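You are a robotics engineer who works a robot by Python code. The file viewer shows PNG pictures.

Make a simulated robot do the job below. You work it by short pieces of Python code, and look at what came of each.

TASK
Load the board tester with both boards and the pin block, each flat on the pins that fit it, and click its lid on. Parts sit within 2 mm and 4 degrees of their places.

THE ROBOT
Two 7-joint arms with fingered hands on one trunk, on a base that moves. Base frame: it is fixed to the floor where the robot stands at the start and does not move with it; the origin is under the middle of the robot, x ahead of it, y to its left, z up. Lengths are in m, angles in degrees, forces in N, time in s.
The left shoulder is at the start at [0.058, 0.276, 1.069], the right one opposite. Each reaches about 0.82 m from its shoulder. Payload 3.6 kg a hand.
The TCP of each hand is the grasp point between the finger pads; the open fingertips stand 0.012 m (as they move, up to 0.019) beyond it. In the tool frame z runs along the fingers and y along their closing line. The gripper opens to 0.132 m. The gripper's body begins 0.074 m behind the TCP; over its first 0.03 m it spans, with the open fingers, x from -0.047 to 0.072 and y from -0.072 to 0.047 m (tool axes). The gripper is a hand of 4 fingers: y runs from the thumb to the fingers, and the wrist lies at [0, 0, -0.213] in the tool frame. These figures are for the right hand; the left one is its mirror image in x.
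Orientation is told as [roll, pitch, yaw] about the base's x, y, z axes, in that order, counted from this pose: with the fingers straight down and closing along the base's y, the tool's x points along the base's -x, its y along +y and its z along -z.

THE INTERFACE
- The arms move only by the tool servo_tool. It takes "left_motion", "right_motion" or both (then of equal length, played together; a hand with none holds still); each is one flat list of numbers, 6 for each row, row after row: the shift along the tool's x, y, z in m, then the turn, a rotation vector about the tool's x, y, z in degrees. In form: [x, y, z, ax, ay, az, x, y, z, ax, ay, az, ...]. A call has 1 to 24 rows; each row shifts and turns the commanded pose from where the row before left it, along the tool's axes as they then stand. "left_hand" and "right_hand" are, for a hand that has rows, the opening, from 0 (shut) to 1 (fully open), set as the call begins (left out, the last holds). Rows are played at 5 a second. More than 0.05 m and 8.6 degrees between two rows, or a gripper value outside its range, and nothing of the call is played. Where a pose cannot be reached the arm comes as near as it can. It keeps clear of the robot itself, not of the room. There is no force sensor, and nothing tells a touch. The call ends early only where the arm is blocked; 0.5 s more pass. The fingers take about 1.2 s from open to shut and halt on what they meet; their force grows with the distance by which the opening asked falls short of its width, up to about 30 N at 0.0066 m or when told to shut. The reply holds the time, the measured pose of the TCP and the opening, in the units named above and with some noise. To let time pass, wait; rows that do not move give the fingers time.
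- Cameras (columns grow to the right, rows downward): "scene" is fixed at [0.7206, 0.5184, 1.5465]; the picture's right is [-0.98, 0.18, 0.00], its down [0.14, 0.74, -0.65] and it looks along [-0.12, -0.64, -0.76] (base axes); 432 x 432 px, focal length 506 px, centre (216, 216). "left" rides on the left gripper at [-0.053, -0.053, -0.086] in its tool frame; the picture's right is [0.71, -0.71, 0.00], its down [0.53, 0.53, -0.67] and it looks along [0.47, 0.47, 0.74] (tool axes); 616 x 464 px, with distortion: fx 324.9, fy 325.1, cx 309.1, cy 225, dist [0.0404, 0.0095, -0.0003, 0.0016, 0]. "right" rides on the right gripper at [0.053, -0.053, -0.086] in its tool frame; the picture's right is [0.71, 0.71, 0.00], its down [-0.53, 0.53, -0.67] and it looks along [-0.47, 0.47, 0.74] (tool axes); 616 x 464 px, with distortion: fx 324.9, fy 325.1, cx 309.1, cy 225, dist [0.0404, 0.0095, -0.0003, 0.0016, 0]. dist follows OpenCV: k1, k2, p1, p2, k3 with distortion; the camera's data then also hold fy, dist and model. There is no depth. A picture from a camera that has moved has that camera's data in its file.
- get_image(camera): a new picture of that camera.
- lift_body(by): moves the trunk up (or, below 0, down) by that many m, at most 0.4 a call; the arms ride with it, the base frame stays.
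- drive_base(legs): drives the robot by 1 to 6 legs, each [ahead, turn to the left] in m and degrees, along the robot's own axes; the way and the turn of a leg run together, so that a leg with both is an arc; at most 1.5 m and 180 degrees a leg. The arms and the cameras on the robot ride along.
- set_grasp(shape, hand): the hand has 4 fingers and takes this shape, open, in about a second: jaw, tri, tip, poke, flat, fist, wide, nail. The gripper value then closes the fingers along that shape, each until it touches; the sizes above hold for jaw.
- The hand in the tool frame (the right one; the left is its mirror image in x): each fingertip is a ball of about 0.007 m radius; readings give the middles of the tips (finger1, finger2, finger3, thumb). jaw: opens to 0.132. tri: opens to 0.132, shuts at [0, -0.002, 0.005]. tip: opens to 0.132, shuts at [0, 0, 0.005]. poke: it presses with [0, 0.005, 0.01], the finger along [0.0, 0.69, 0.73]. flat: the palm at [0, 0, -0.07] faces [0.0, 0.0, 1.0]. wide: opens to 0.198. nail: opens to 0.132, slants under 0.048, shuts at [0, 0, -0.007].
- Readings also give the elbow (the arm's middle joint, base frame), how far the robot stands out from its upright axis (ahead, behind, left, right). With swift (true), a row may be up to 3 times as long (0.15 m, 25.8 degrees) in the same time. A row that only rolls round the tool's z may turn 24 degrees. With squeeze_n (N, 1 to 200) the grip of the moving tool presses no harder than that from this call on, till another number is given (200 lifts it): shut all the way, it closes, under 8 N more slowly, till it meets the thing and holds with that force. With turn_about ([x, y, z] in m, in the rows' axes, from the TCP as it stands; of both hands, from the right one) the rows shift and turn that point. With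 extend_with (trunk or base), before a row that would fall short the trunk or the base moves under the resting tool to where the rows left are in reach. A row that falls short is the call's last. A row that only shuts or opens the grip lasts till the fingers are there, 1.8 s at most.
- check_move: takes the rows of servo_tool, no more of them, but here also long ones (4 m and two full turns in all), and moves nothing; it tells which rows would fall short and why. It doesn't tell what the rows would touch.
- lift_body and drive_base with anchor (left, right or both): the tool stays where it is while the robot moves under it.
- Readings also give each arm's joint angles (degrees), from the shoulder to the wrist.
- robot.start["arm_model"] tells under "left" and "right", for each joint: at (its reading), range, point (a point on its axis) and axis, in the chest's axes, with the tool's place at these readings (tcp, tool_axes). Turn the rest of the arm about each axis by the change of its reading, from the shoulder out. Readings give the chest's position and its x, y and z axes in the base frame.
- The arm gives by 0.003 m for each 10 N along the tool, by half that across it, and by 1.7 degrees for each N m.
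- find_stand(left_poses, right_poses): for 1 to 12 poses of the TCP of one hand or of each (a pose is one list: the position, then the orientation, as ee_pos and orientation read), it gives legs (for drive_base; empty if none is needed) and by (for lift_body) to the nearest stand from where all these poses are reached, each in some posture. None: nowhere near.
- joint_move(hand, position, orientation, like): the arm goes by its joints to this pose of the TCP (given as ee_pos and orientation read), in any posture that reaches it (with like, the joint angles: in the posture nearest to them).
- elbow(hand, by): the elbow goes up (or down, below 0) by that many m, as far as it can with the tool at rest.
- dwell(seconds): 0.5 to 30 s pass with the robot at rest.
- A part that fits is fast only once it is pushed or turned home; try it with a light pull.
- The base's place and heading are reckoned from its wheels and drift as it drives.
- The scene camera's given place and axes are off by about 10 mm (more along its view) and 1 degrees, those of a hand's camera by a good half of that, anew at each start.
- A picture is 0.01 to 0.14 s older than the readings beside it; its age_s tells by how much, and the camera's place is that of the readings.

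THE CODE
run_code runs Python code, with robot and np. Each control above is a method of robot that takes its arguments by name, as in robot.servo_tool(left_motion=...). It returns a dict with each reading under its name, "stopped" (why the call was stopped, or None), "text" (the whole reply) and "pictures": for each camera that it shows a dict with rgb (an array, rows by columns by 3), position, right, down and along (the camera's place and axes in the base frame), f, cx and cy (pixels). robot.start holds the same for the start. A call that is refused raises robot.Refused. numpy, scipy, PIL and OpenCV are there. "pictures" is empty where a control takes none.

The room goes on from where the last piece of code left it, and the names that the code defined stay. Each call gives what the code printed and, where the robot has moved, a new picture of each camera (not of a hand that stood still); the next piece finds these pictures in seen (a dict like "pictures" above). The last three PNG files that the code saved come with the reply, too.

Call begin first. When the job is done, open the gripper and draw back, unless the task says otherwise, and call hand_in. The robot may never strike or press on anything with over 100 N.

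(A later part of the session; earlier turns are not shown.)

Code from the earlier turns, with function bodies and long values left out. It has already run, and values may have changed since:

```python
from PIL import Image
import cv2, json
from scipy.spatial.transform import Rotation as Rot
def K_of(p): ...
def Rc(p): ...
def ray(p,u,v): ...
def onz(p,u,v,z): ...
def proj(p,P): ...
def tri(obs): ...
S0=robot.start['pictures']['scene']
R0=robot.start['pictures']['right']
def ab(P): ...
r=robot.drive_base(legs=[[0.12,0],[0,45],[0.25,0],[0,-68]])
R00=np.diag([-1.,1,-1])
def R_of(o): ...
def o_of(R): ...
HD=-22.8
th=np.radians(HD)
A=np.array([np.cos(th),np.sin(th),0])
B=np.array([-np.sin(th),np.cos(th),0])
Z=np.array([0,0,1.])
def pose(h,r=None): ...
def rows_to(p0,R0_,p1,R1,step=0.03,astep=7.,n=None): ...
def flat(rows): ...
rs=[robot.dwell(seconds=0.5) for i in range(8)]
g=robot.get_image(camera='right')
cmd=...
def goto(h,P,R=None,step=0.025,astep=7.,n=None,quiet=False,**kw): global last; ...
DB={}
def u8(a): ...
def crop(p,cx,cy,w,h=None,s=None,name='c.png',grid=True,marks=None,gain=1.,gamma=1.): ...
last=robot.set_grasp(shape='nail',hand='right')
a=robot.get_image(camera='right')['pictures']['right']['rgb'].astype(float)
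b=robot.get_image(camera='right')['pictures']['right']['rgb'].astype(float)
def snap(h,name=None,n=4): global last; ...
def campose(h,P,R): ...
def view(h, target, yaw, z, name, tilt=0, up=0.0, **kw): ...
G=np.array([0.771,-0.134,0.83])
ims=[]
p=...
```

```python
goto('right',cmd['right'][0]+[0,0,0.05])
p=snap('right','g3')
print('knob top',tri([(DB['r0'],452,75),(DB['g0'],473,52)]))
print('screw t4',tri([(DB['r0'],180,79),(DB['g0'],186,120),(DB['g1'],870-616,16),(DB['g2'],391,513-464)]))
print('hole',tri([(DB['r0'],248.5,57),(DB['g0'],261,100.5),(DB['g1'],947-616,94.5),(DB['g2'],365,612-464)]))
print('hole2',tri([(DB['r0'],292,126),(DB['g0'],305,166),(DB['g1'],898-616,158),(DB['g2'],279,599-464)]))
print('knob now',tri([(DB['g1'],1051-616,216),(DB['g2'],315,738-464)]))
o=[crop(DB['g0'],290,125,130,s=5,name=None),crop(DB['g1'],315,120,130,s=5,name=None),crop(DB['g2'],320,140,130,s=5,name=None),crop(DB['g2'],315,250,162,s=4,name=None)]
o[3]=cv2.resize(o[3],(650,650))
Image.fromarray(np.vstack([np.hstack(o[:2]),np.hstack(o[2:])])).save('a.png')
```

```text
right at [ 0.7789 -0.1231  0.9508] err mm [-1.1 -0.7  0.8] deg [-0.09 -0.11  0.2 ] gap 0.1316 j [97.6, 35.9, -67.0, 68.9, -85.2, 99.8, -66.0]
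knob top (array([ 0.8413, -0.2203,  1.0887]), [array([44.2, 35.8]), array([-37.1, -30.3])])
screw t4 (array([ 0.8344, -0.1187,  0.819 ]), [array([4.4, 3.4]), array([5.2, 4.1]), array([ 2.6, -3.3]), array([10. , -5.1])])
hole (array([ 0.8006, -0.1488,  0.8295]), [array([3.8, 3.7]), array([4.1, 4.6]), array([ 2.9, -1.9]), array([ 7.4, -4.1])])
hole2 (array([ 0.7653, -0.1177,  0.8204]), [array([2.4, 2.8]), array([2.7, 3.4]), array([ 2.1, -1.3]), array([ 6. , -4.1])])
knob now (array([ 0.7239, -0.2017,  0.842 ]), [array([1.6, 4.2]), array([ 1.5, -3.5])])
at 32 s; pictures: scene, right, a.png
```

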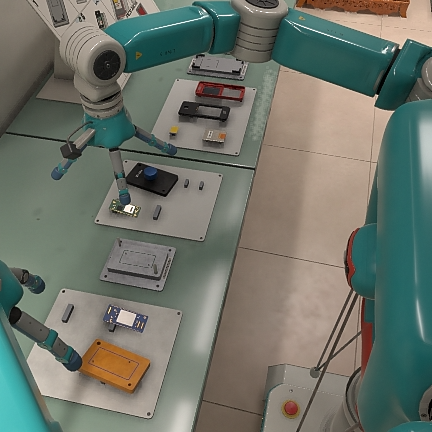

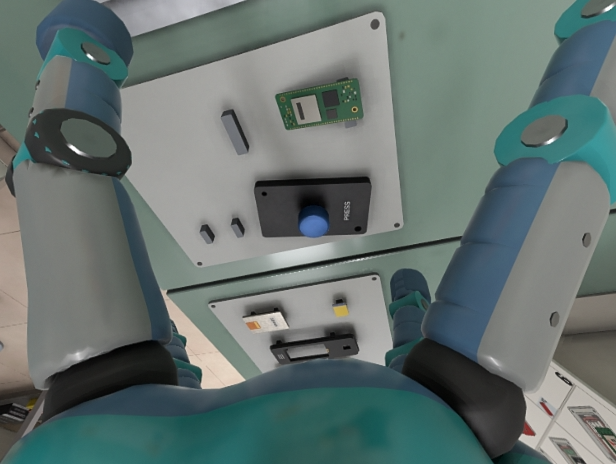

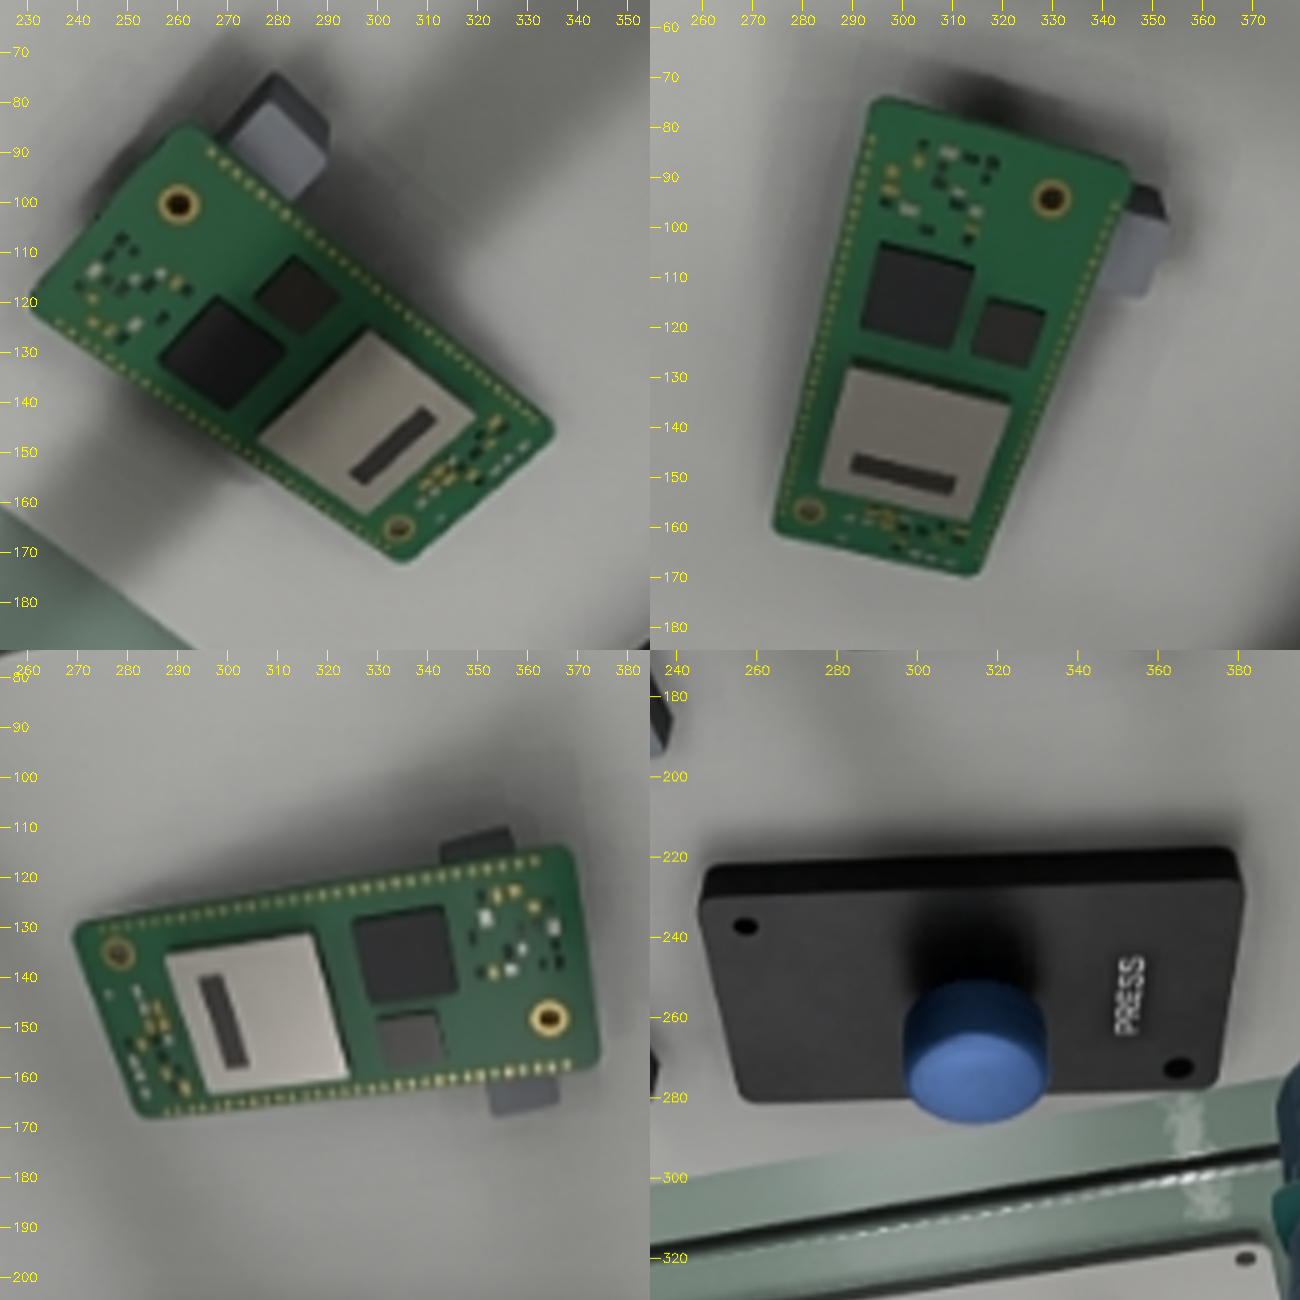

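```python
sc=snap('scene','s1',n=2)
o=[crop(S0,165,190,130,90,s=8,name=None),crop(sc,165,190,130,90,s=8,name=None)]
Image.fromarray(np.vstack(o)).save('a.png')
RD=r['pictures']['right']
for nm,p,uv in [('start',R0,(165,231)),('drive',RD,(235,133)),('r0',DB['r0'],(456,72)),('g0',DB['g0'],(477,50)),('g1',DB['g1'],(435,218)),('g2',DB['g2'],(315,276)),('g3',DB['g3'],(314,224)),('S0',S0,(162,175.5))]:
    print(nm,onz(p,*uv,0.85),onz(p,*uv,0.87))
for nm,p,uv in [('start',R0,(201,234.6)),('r0',DB['r0'],(429,147.5)),('g0',DB['g0'],(437,139)),('g1',DB['g1'],(365,231)),('g2',DB['g2'],(257,237)),('S0',S0,(176,194))]:
    print('hole',nm,onz(p,*uv,0.835))
o=[crop(DB['r0'],440,100,200,s=3,name=None),crop(DB['g0'],440,100,200,s=3,name=None),crop(DB['g1'],430,190,200,s=3,name=None),crop(RD,240,130,100,s=6,name=None)]
Image.fromarray(np.vstack([np.hstack(o[:2]),np.hstack(o[2:])])).save('b.png')
```

```text
Traceback (most recent call last):
  File "code10", line 5, in <module>
    RD=r['pictures']['right']
       ~~~~~~~~~~~~~^^^^^^^^^
KeyError: 'right'
at 33 s; pictures: scene, a.png
```

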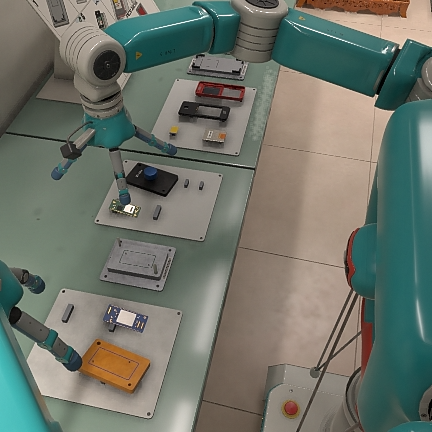

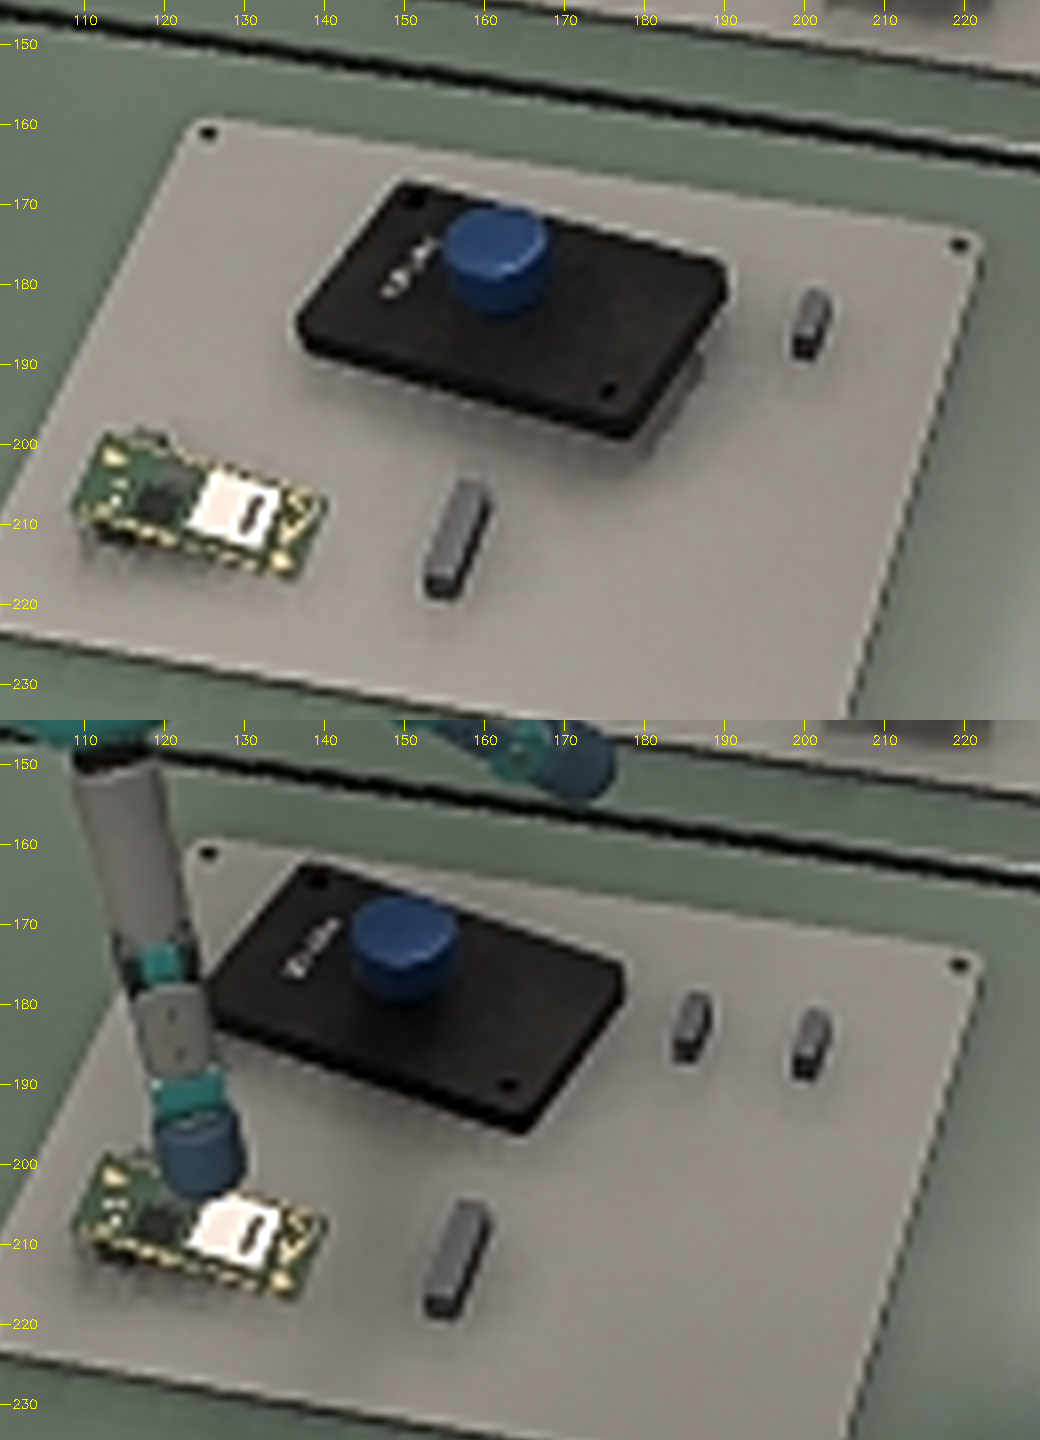

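```python
for nm,p,uv in [('start',R0,(165,231)),('r0',DB['r0'],(456,72)),('g0',DB['g0'],(477,50)),('g1',DB['g1'],(435,218)),('g2',DB['g2'],(315,276)),('g3',DB['g3'],(314,224)),('S0',S0,(162,175.5)),('s1',sc,(150,171.5))]:
    print(nm,onz(p,*uv,0.85),onz(p,*uv,0.87))
for nm,p,uv in [('start',R0,(201,234.6)),('r0',DB['r0'],(429,147.5)),('g0',DB['g0'],(437,139)),('g1',DB['g1'],(365,231)),('g2',DB['g2'],(257,237)),('S0',S0,(176,194))]:
    print('hole',nm,onz(p,*uv,0.835))
o=[crop(DB['r0'],440,100,200,s=3,name=None),crop(DB['g0'],440,100,200,s=3,name=None),crop(DB['g1'],430,190,200,s=3,name=None),crop(DB['g3'],310,210,200,s=3,name=None)]
Image.fromarray(np.vstack([np.hstack(o[:2]),np.hstack(o[2:])])).save('b.png')
```

```text
start [ 0.6925 -0.1977  0.85  ] [ 0.6709 -0.2023  0.87  ]
r0 [ 0.7076 -0.1874  0.85  ] [ 0.7177 -0.1899  0.87  ]
g0 [ 0.7327 -0.2076  0.85  ] [ 0.743  -0.2087  0.87  ]
g1 [ 0.7331 -0.1974  0.85  ] [ 0.7516 -0.1897  0.87  ]
g2 [ 0.7253 -0.1979  0.85  ] [ 0.7397 -0.1781  0.87  ]
g3 [ 0.7259 -0.1969  0.85  ] [ 0.7364 -0.1826  0.87  ]
S0 [ 0.6934 -0.1973  0.85  ] [ 0.6942 -0.1768  0.87  ]
s1 [ 0.7154 -0.2128  0.85  ] [ 0.7156 -0.1918  0.87  ]
hole start [ 0.6794 -0.1549  0.835 ]
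hole r0 [ 0.6862 -0.1445  0.835 ]
hole g0 [ 0.7148 -0.1676  0.835 ]
hole g1 [ 0.7141 -0.161   0.835 ]
hole g2 [ 0.7082 -0.1578  0.835 ]
hole S0 [ 0.6721 -0.1571  0.835 ]
at 33 s; pictures: b.png
```

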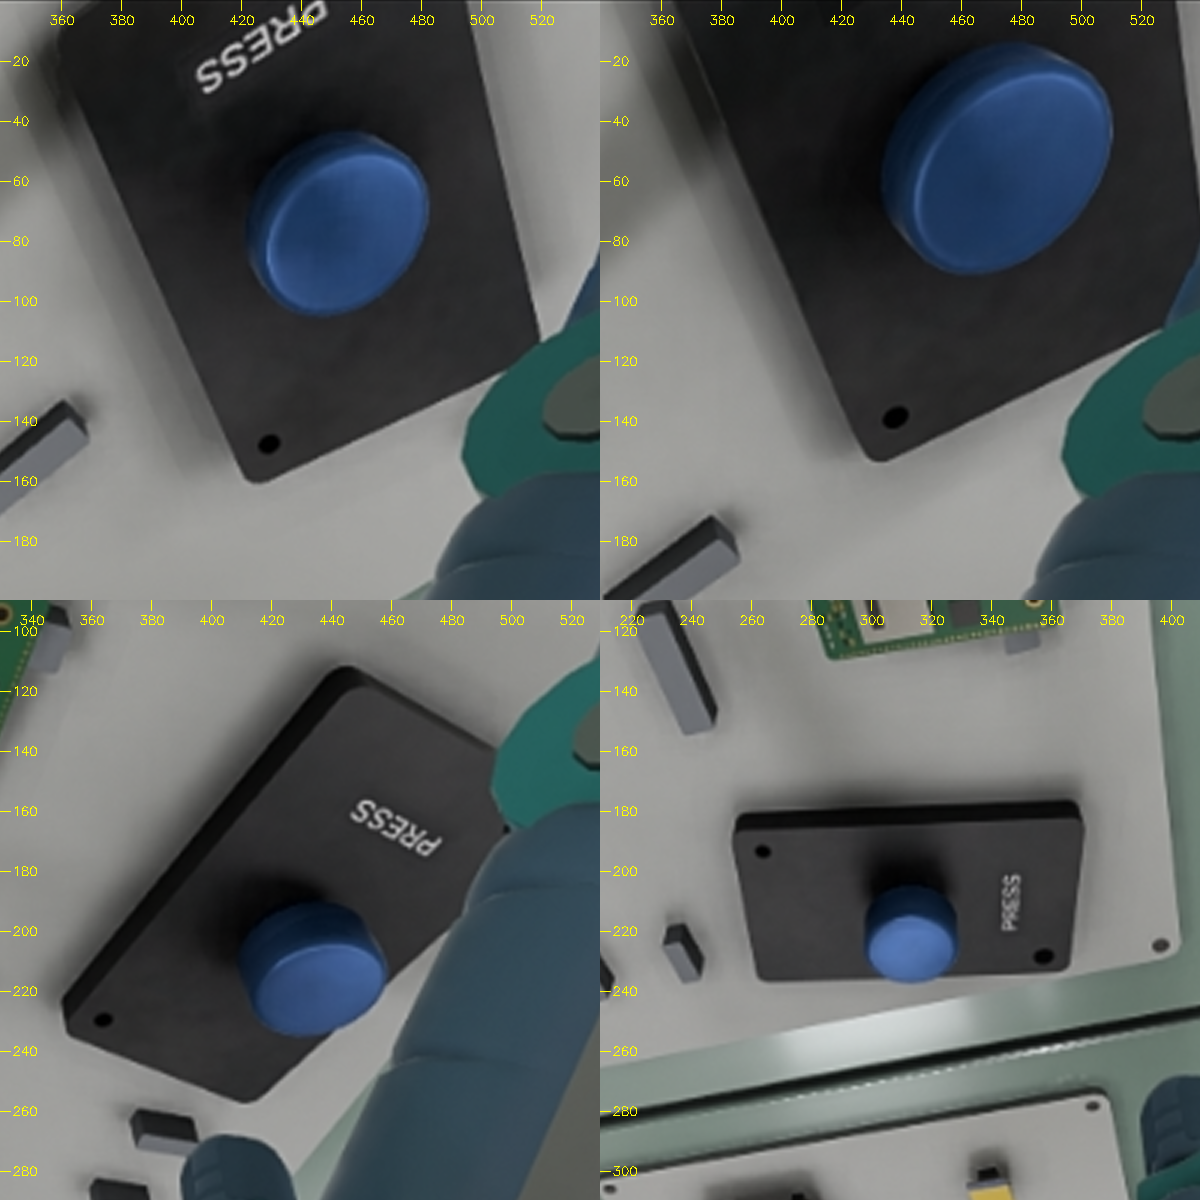

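```python
T=np.array([0.768,-0.005,0.835])
ims=[]
goto('right',[0.765,-0.01,0.95])
for i,yaw in enumerate((230,170,110,50,0)):
    p=view('right',T,yaw,0.915,'t%d'%i,up=13,quiet=True); print(p['tcp'][0]-p['cmd'][0],p['j'])
    ims.append(u8(p['rgb']))
ims.append(ims[0]*0)
Image.fromarray(np.vstack([np.hstack(ims[:2]),np.hstack(ims[2:4]),np.hstack(ims[4:])])).save('a.png')
```

```text
right at [ 0.7641 -0.0095  0.9529] err mm [-0.9  0.5  2.9] deg [-0.09 -0.11  0.3 ] gap 0.1316 j [101.0, 26.1, -66.9, 73.4, -83.9, 99.0, -51.0]
[-0.0024  0.0018  0.0017] [ 98.775  21.8   -68.5    71.2   -86.4    96.2   -70.2  ]
[-0.0023  0.0001  0.0008] [ 99.4    22.275 -69.9    68.3   -85.7    95.2   -13.575]
[-0.0013  0.0002  0.0002] [ 99.5  25.  -71.4  70.5 -84.2  94.5  46.3]
[-0.0026  0.0006  0.001 ] [ 99.9    28.5   -73.     76.675 -82.3    92.925 108.9  ]
[-0.002  -0.0001  0.0011] [101.375  29.2   -75.     79.8   -80.4    91.2   161.5  ]
at 54 s; pictures: scene, right, a.png
```

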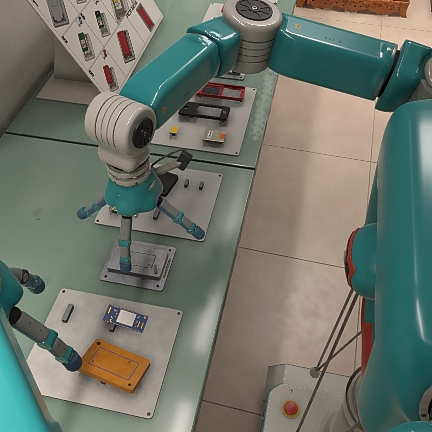

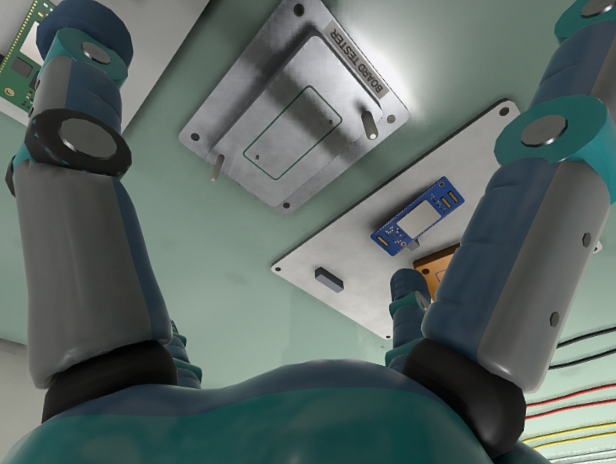

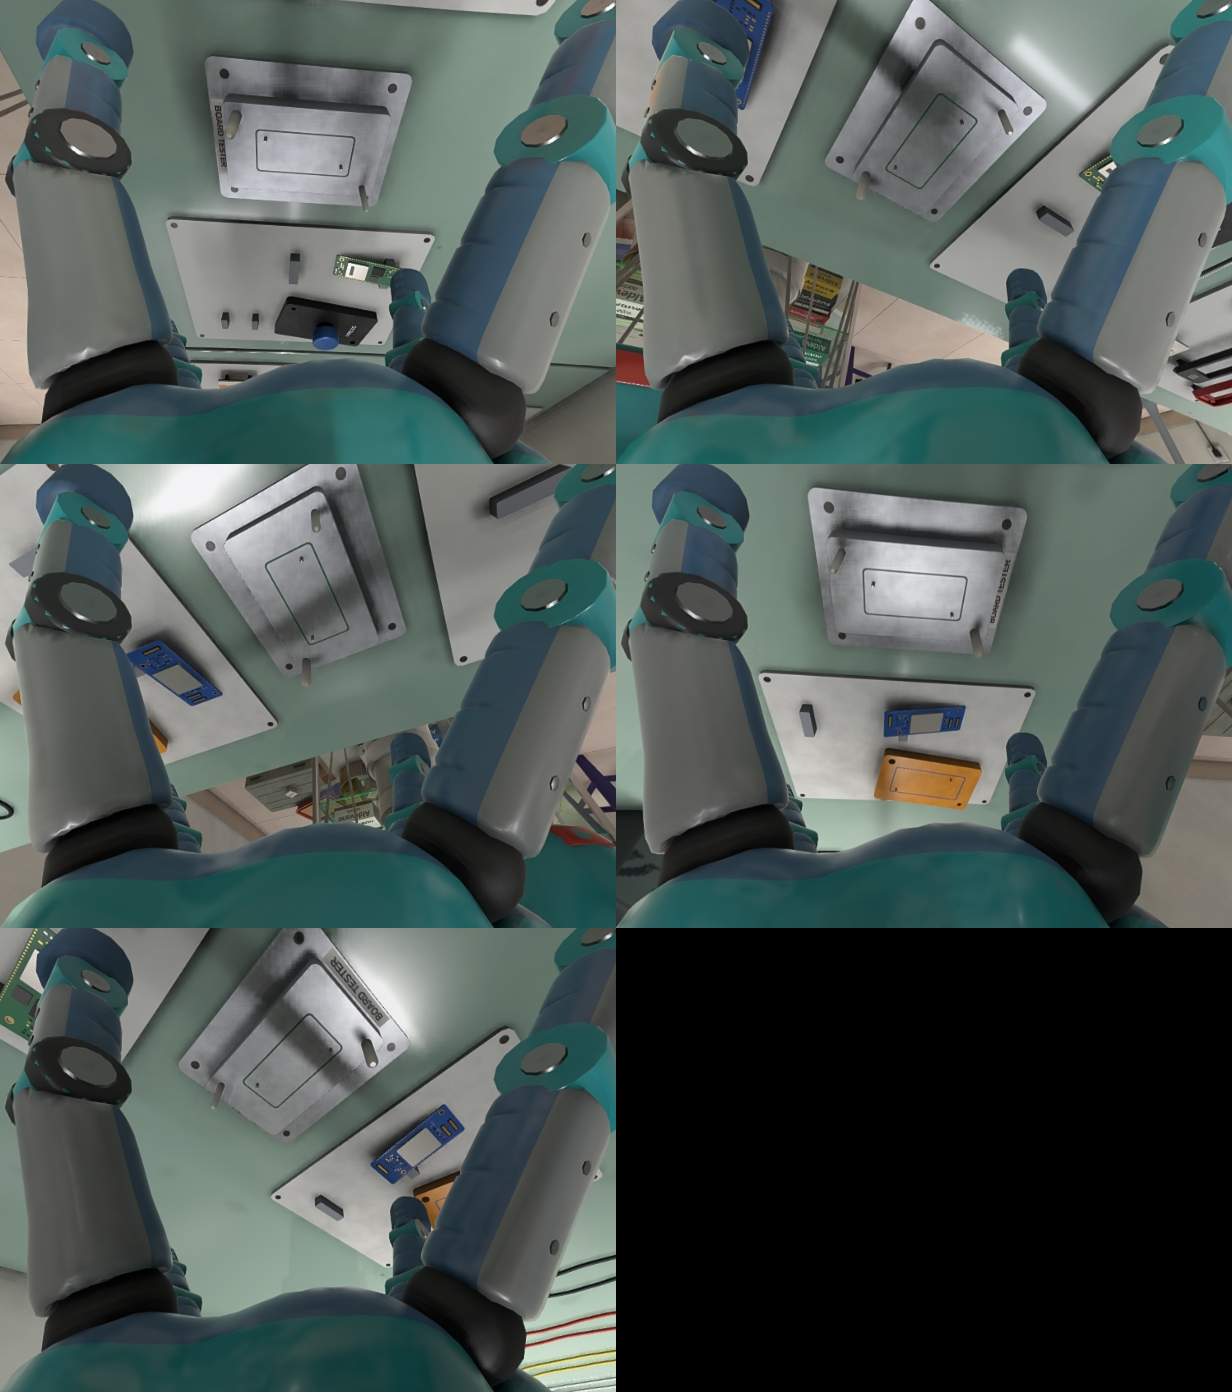

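```python
crop(DB['t0'],308,135,220,170,s=6,name='a.png')
crop(DB['t3'],302,110,230,190,s=6,name='b.png')
crop(DB['t4'],295,110,240,220,s=5,name='c.png')
```

```text
at 54 s; pictures: a.png, b.png, c.png
```

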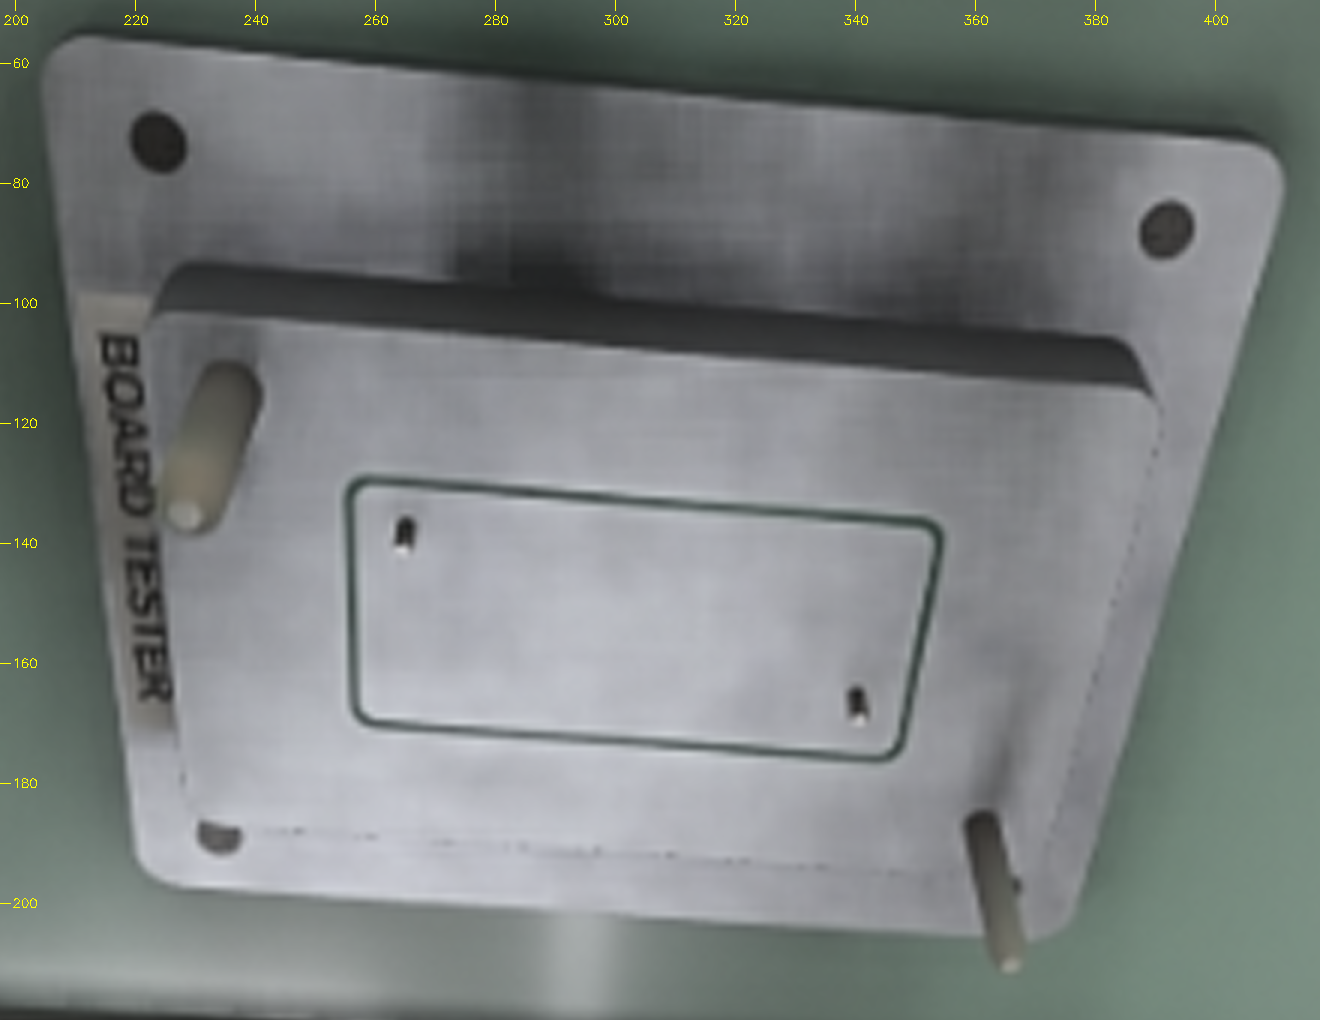

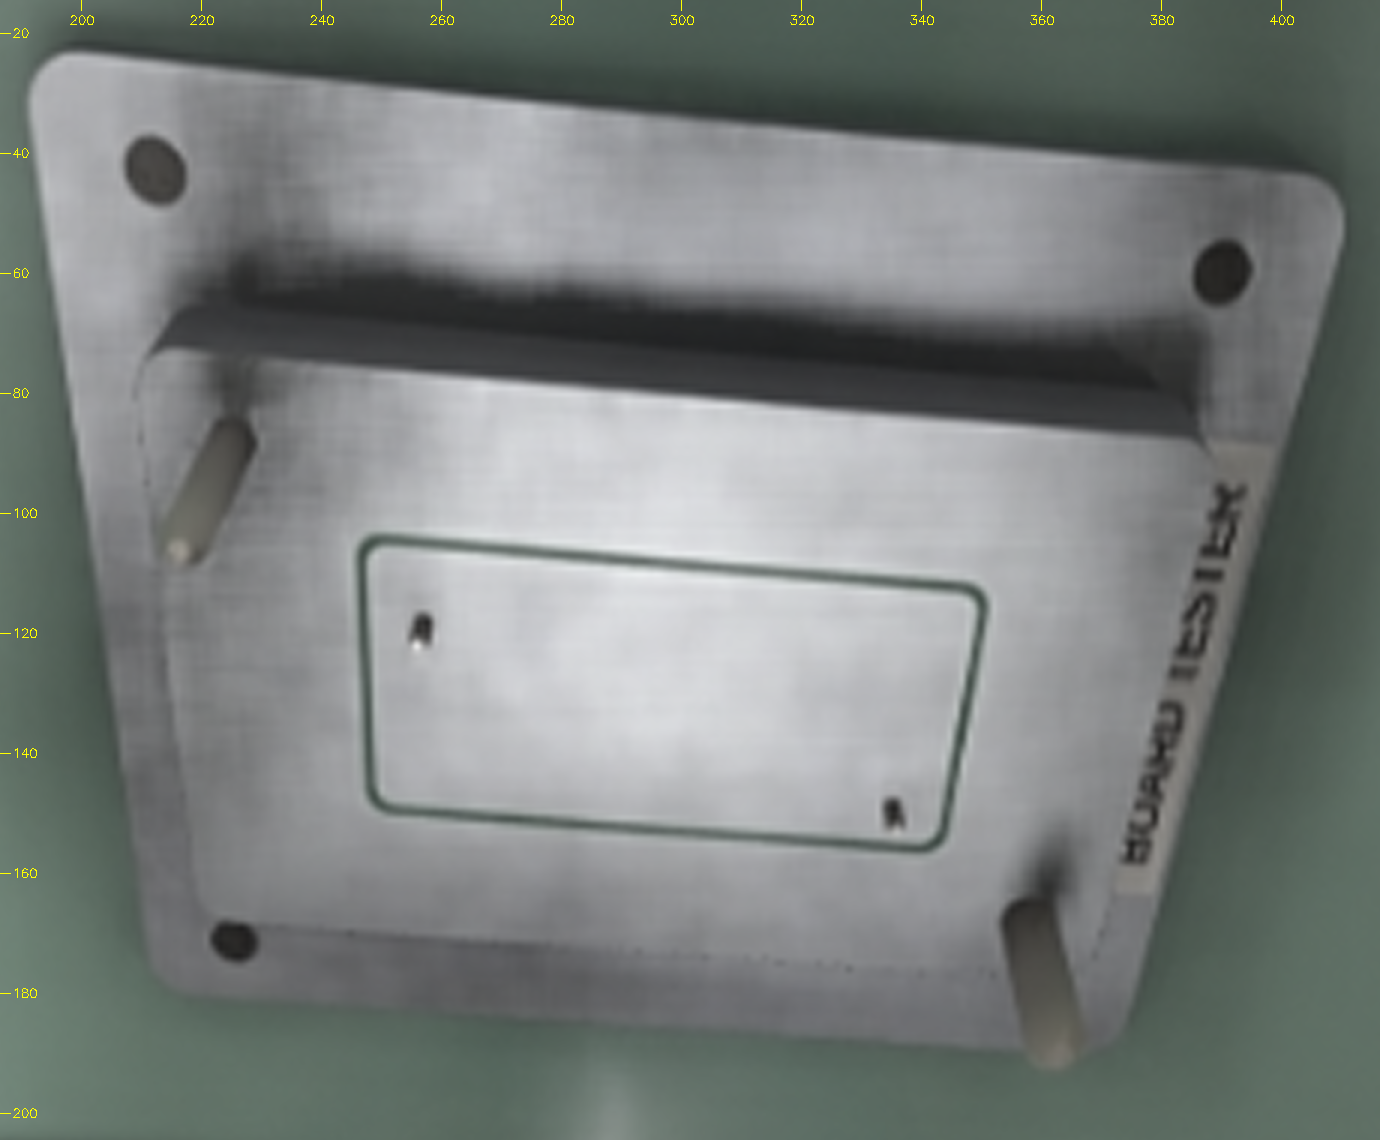

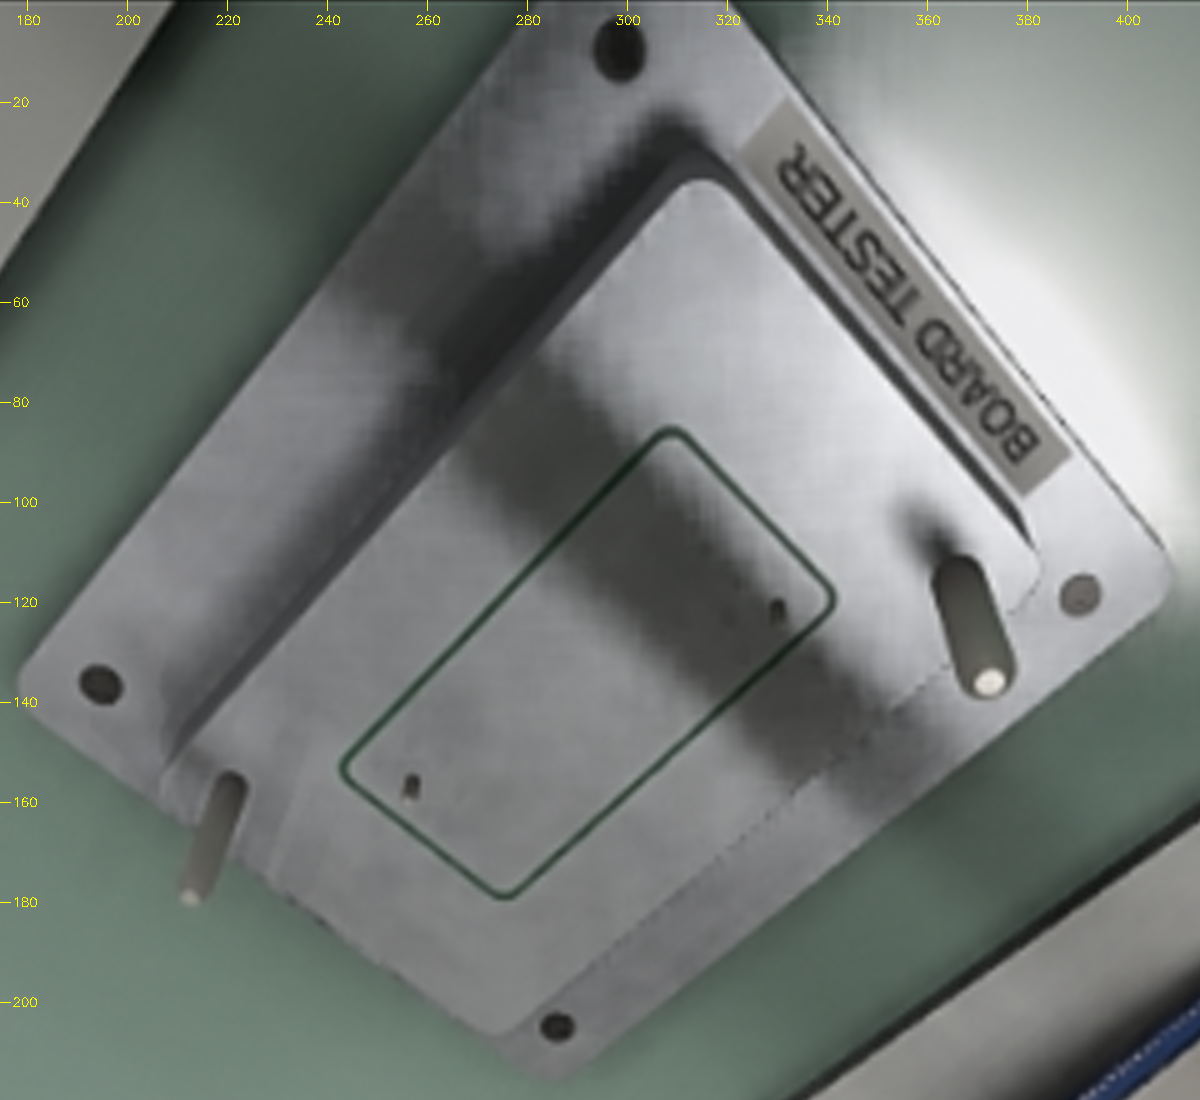

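```python
from scipy.optimize import least_squares
from scipy import ndimage as ndi
def gray(p): return p['rgb'].astype(np.float32).mean(2)
def blob(p,u,v,r=6,dark=True,img=None):
    g=gray(p) if img is None else img
    s=4;w=int(r*2+2)
    for it in range(2):
        M=np.array([[1/s,0,u-w],[0,1/s,v-w]])
        o=cv2.warpAffine(g,M,(2*w*s+1,2*w*s+1),flags=cv2.INTER_CUBIC|cv2.WARP_INVERSE_MAP,borderMode=cv2.BORDER_REPLICATE)
        if not dark:o=-o
        yy,xx=np.mgrid[:o.shape[0],:o.shape[1]];rr=np.hypot(xx-w*s,yy-w*s)/s
        inner=np.where(rr<r*0.8,ndi.gaussian_filter(o,s*0.5),1e9);iy,ix=np.unravel_index(inner.argmin(),o.shape)
        lo=inner.min();hi=np.median(o[(rr>r*1.15)&(rr<r*1.6)])
        lab,_=ndi.label(o<(lo+hi)/2);m=lab==lab[iy,ix]
        u=u-w+xx[m].mean()/s;v=v-w+yy[m].mean()/s
    return np.array([u,v]),np.sqrt(m.sum()/np.pi)/s,hi-lo
OBS={}  # (img,feat)->(uv,sigma)
def add(img,feat,u,v,r=None,sig=0.3,dark=True):
    if r:
        uv,rad,con=blob(DB[img],u,v,r,dark)
        if np.hypot(*(uv-[u,v]))>2.5 or rad>r*1.2: print('bad',img,feat,uv,rad,con);return
    else: uv=np.array([u,v],float)
    OBS[(img,feat)]=(uv,sig)
for img,d in {'t0':dict(nl=(224,73,6),fl=(392,88,6),t4=(428,239,3.5),t3=(174,225,3.5),t2=(199,336,2.5),t1=(381,342,2.5)),
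 't3':dict(fr=(212.3,43,6),nr=(390,60,6),fl=(225.3,171.3,4.5),u1=(151,216,3.5),u2=(412,230,3.5),u3=(371,338,2.5)),
 't4':dict(nr=(298.5,9.5,7),fr=(194.7,136.5,5),nl=(390.5,118.5,5),fl=(286,205,4),u1=(277,269,3),u2=(504,111,5),u4=(388,337,2.5)),
 't1':dict(fl=(305,12,7),fr=(412,110,5),nl=(222,160,5),nr=(317,211,4),t3=(321,266,3),u2=(133,178,4)),
 't2':dict(fr=(341,9,7),fl=(210,82,6),nr=(391,164,4.5),u2=(271,260,3),t3=(463,196,3.5)),
 'r0':dict(fr=(225,178,4),fl=(171.5,231.5,3.5),nr=(313.5,241,3),t3=(382.5,247,3.5),u2=(267,317,2.5),u1=(11,308,3),gh1=(248.7,57,2.5),gh2=(292,126,2)),
 'g0':dict(fr=(232,215,4),fl=(175,267,3.5),nr=(327,274,3),u2=(274,347,2.5),gh1=(260.3,100.5,3),gh2=(304.3,165.3,2.3)),
 'g1':dict(t4=(254,16,7),fr=(166,117,5),nr=(170,236,4),t3=(218,284,3),gh1=(330,94.3,3),gh2=(281.5,156.8,2.3)),
 'g2':dict(t4=(391,49,7),t2=(186,306,3),gh1=(364.5,148.3,2.7),gh2=(278,135,2.3)),
 'g3':dict(t4=(375,24,6),t1=(396,225,3.5),t2=(199,263,3),gh1=(354,109,2.2))}.items():
    for f,(u,v,r_) in d.items(): add(img,f,u,v,r_)
for img,d in {'t0':dict(pn=(264.5,141.3),pf=(340.7,169.8),Pn=(228.5,135.5),Pf=(365.7,210)),'t3':dict(pf=(256,122),pn=(335.7,153),Pf=(216.2,106),Pn=(362,190)),'t4':dict(pn=(330.3,124),pf=(256.7,159.3),Pn=(372.3,136),Pf=(212.7,179))}.items():
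    for f,(u,v) in d.items(): add(img,f,u,v,sig=0.6)
HE={'right':np.zeros(6),'left':np.zeros(6),'scene':np.zeros(6)}  # in camera axes: t, rotvec
PC={}
def corr(p,he=None,d=None):
    he=HE[p['hand']] if he is None else he
    R=Rc(p);q=dict(p);pos=p['position']+R@he[:3];R=R@Rot.from_rotvec(he[3:]).as_matrix()
    if d is not None: pos=pos+d[:3];R=Rot.from_rotvec(d[3:]).as_matrix()@R
    q['position']=pos;q['right'],q['down'],q['along']=R.T;return q
def cam(n): return corr(DB[n],None,PC.get(n))
PT={}
def BA(sp=0.0003,sa=0.06,verbose=True):
    from collections import Counter
    cnt=Counter(f for i,f in OBS); feats=[f for f in cnt if cnt[f]>=2]; imgs=sorted({i for i,f in OBS if f in feats})
    hands=sorted({DB[i]['hand'] for i in imgs})
    X0=[PT[f] if f in PT else tri([(cam(i),*OBS[(i,g)][0]) for i,g in OBS if g==f])[0] for f in feats]
    x0=np.r_[np.concatenate([HE[h] for h in hands]),np.zeros(6*len(imgs)),np.ravel(X0)]
    nh=6*len(hands);ni=6*len(imgs)
    idx={i:[k for k,f in enumerate(feats) if (i,f) in OBS] for i in imgs}
    UV={i:np.array([OBS[(i,feats[k])][0] for k in idx[i]]) for i in imgs};SG={i:np.array([OBS[(i,feats[k])][1] for k in idx[i]])[:,None] for i in imgs}
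    def res(x,raw=False):
        X=x[nh+ni:].reshape(-1,3);D=x[nh:nh+ni].reshape(-1,6);out=[];rw={}
        for k,i in enumerate(imgs):
            hi=hands.index(DB[i]['hand'])
            e=proj(corr(DB[i],x[6*hi:6*hi+6],D[k]),X[idx[i]])-UV[i];out.append((e/SG[i]).ravel());rw[i]=e
        if raw:return rw
        out.append((D/np.r_[[sp]*3,[np.radians(sa)]*3]).ravel());out.append((x[:nh].reshape(-1,6)/np.r_[[0.01]*3,[0.02]*3]).ravel())
        return np.concatenate(out)
    s=least_squares(res,x0,x_scale=0.001,loss='soft_l1',f_scale=2.)
    x=s.x
    for k,h in enumerate(hands):HE[h]=x[6*k:6*k+6].copy();print('HE',h,x[6*k:6*k+3]*1000,np.degrees(x[6*k+3:6*k+6]))
    for k,i in enumerate(imgs):PC[i]=x[nh+6*k:nh+6*k+6].copy()
    for k,f in enumerate(feats):PT[f]=x[nh+ni+3*k:nh+ni+3*k+3].copy()
    rw=res(x,True)
    if verbose:
        for i in imgs: print(i,np.round(PC[i][:3]*1000,2),np.round(np.degrees(PC[i][3:]),2),'rms',np.round(np.sqrt((rw[i]**2).mean()),2),{feats[k]:np.round(e,1) for k,e in zip(idx[i],rw[i]) if np.abs(e).max()>0.7})
        for f in feats: print(f,PT[f],ab(PT[f]),cnt[f])
BA()
```

```text
bad t0 t2 [201.6943 335.1648] 1.8498192550829797 80.461105
bad t3 u3 [367.8024 337.186 ] 1.6866815371514652 133.14458
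bad t1 fl [303.8065  23.0231] 5.617158308964441 117.14456
bad g0 nr [323.3387 275.2746] 2.5622531886097213 61.611412
HE right [ 2.495  -1.0863 -0.1718] [-0.2236  0.6249  0.0436]
g0 [-0.23 -0.06 -0.18] [-0.04  0.02  0.  ] rms 0.1 {}
g1 [ 0.27 -0.22  0.93] [0.01 0.02 0.07] rms 0.2 {}
g2 [-0.24  0.07 -0.11] [ 0.01  0.02 -0.02] rms 0.09 {}
g3 [-0.16 -0.01  0.02] [-0.01  0.03 -0.01] rms 0.08 {}
r0 [ 0.49  0.1  -1.2 ] [-0.1  -0.   -0.04] rms 26.3 {'u1': array([ 64. , -83.5])}
t0 [0.08 0.3  0.12] [0.03 0.   0.02] rms 0.16 {}
t1 [-0.06 -0.15 -0.01] [-0.02 -0.01 -0.  ] rms 0.1 {}
t2 [-0.4   0.09  0.09] [ 0.01  0.04 -0.  ] rms 0.09 {}
t3 [ 0.01 -0.44  0.3 ] [-0.02 -0.06  0.01] rms 0.29 {'u1': array([-0.2,  0.9])}
t4 [ 0.32  0.28 -0.18] [ 0.05 -0.05 -0.02] rms 0.26 {}
nl [0.7377 0.0414 0.8163] [0.664  0.3241 0.8163] 3
fl [0.8228 0.0065 0.8164] [0.756  0.3248 0.8164] 6
t4 [ 0.8331 -0.1209  0.8163] [0.8148 0.2114 0.8163] 4
t3 [ 0.6499 -0.0458  0.8161] [0.6168 0.2096 0.8161] 5
t1 [ 0.7712 -0.2719  0.816 ] [0.8163 0.0482 0.816 ] 2
fr [ 0.794  -0.0637  0.8163] [0.7567 0.2489 0.8163] 7
nr [ 0.7088 -0.0289  0.8161] [0.6646 0.2481 0.8161] 6
u1 [0.8924 0.0243 0.818 ] [0.8133 0.3682 0.818 ] 3
u2 [0.7095 0.0997 0.8162] [0.6154 0.3668 0.8162] 6
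gh1 [ 0.7992 -0.1515  0.8276] [0.7954 0.1701 0.8276] 5
gh2 [ 0.7633 -0.1205  0.8185] [0.7503 0.1847 0.8185] 4
t2 [ 0.5885 -0.1963  0.8166] [0.6186 0.0471 0.8166] 2
pn [0.7479 0.0058 0.8327] [0.6872 0.2952 0.8327] 3
pf [ 0.7848 -0.0254  0.8328] [0.7333 0.2807 0.8328] 3
Pn [0.7379 0.0229 0.8518] [0.6713 0.307  0.8518] 3
Pf [ 0.794  -0.0454  0.8518] [0.7495 0.2659 0.8518] 3
at 54 s; pictures: none, as the robot has not moved
```

```python
del OBS[('r0','u1')]; del PT['u1']; BA(verbose=False)
goto('right',[0.775,-0.10,0.95],R_of([0,0,HD+20]),quiet=True)
def grip(h,o,**kw):
    global last
    last=robot.servo_tool(**{h+'_motion':[0]*6,h+'_hand':float(o)},**kw)
    print('gap',last[h+'_finger_gap'],last[h+'_fingertips'],last['stopped'])
ims=[]
for o in (0.38,0.28,0.19,0.0):
    grip('right',o); p=snap('right','n%d'%(o*100),n=2); print(p['tips'])
    ims.append(crop(p,308,215,300,220,s=2,name=None))
Image.fromarray(np.vstack([np.hstack(ims[:2]),np.hstack(ims[2:])])).save('a.png')
grip('right',0.28)
```

```text
HE right [ 2.7107 -0.5139 -0.0403] [-0.08    0.5714 -0.0229]
gap 0.0503 [[0.0924, 0.0003, -0.0071], [0.0004, 0.0302, -0.0059], [-0.0923, 0.0006, -0.0066], [0.0, -0.0318, -0.0045]] None
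[[ 0.092  -0.0002 -0.0064]
 [-0.0002  0.0322 -0.0061]
 [-0.0923  0.0006 -0.0066]
 [ 0.     -0.0318 -0.0045]]
gap 0.0378 [[0.092, -0.0002, -0.0064], [-0.0002, 0.0245, -0.0078], [-0.0928, -0.0005, -0.0054], [-0.0004, -0.0279, -0.006]] None
[[ 0.0914 -0.0002 -0.0047]
 [-0.0008  0.0254 -0.0054]
 [-0.0928 -0.0005 -0.0054]
 [ 0.0005 -0.0256 -0.006 ]]
gap 0.0229 [[0.0937, 0.0002, -0.0077], [0.0, 0.0161, -0.0081], [-0.0907, -0.0002, -0.0044], [0.001, -0.0183, -0.007]] None
[[ 0.0927 -0.0001 -0.0067]
 [ 0.0005  0.0188 -0.0073]
 [-0.0907 -0.0002 -0.0044]
 [ 0.     -0.0191 -0.0074]]
gap 0.0 [[0.0894, -0.0001, -0.0032], [-0.0004, 0.0053, -0.0069], [-0.0918, -0.0004, -0.0059], [0.0001, -0.0042, -0.0075]] None
[[ 0.083   0.      0.0006]
 [ 0.      0.0044 -0.0083]
 [-0.0812 -0.0001  0.0011]
 [-0.0001 -0.0032 -0.0081]]
gap 0.0361 [[0.0927, -0.0002, -0.0064], [0.0, 0.0256, -0.0064], [-0.0956, -0.0004, -0.0084], [-0.0003, -0.0248, -0.0059]] None
at 67 s; pictures: scene, right, a.png
```

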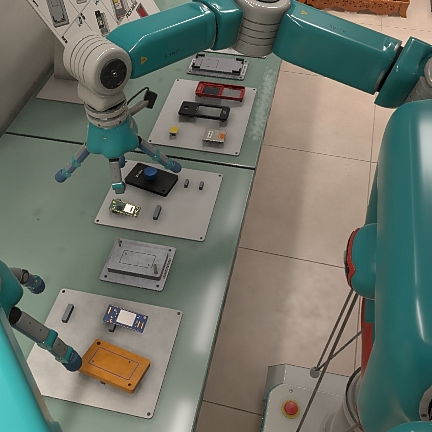

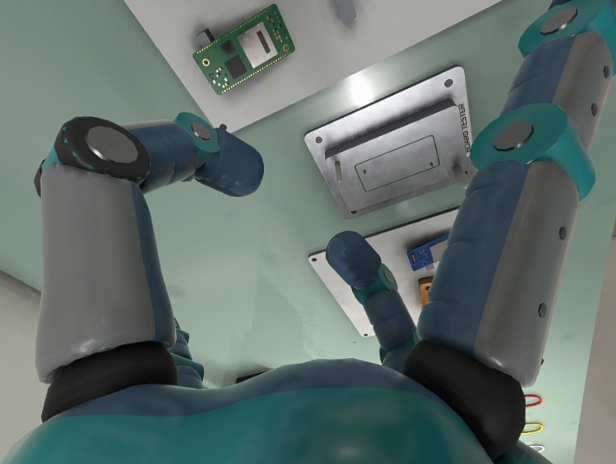

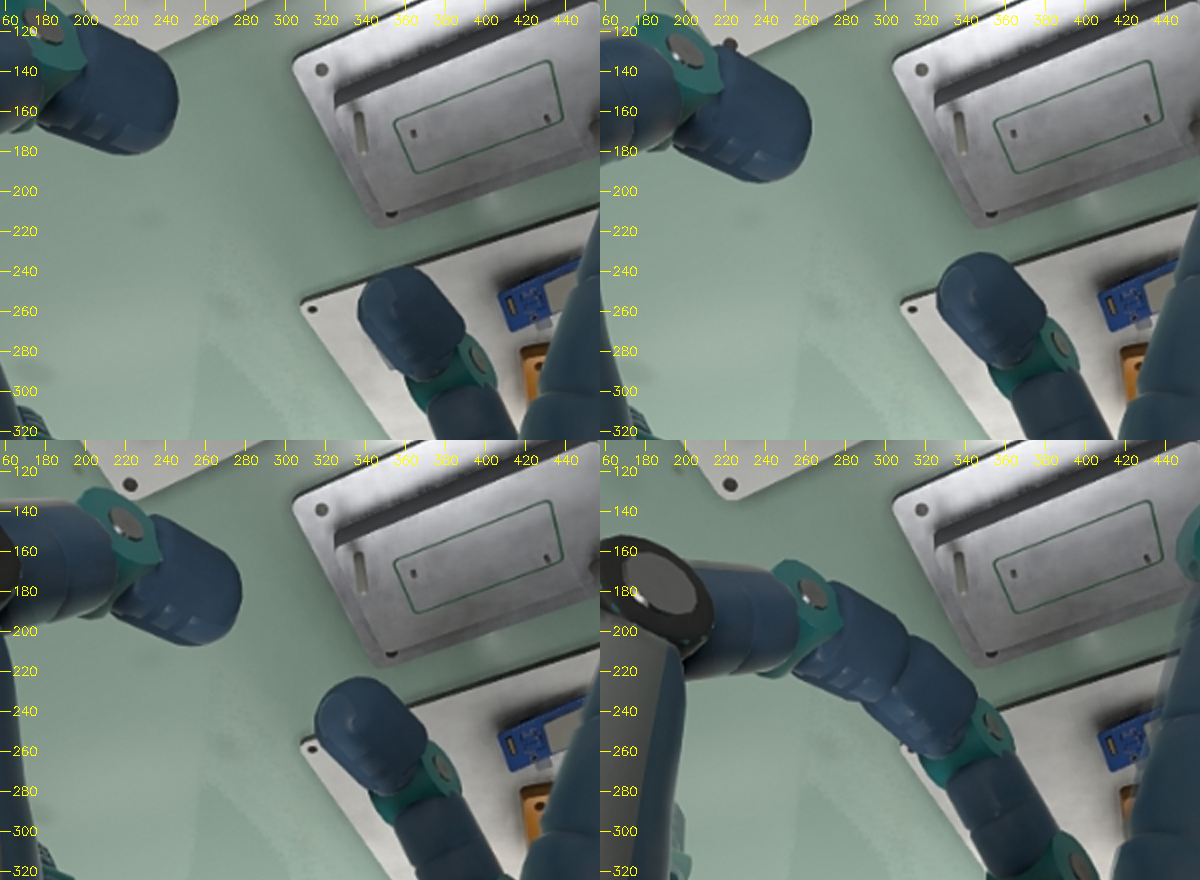

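```python
def W(a,b,z): return a*A+b*B+z*Z
goto('right',W(0.66,0.0,0.98),R_of([0,0,HD+45]),quiet=True)
last=robot.set_grasp(shape='nail',hand='left')
BL=np.array([0.80,0.135,0.825])
ims=[]
goto('left',[0.81,0.15,0.96],R_of([0,0,HD-45]),quiet=True)
for i,yaw in enumerate((-90,-20,50,120,190)):
    p=view('left',BL,yaw,0.92,'b%d'%i,up=13,quiet=True); print(p['tcp'][0]-p['cmd'][0],p['j'])
    ims.append(u8(p['rgb']))
p=view('left',T,135,0.92,'b5',up=13,quiet=True);ims.append(u8(p['rgb']))
Image.fromarray(np.vstack([np.hstack(ims[:2]),np.hstack(ims[2:4]),np.hstack(ims[4:])])).save('a.png')
```

```text
[-0.0006  0.0002  0.0026] [  93.6   43.7  -68.3   98.1  -82.4   94.9 -105.5]
[-0.0009  0.0009  0.0012] [ 98.5  42.3 -73.2  90.6 -79.7  92.3 -40.9]
[-0.0026  0.001  -0.0003] [ 99.7  45.5 -76.4  89.4 -77.9  90.4  24.5]
[-0.0012  0.0007  0.0028] [103.9  51.6 -82.2  96.  -73.5  86.3  94.9]
[-0.0006 -0.0007  0.002 ] [108.7    52.6   -87.525 102.    -70.3    81.8   168.925]
at 100 s; pictures: scene, right, left, a.png
```

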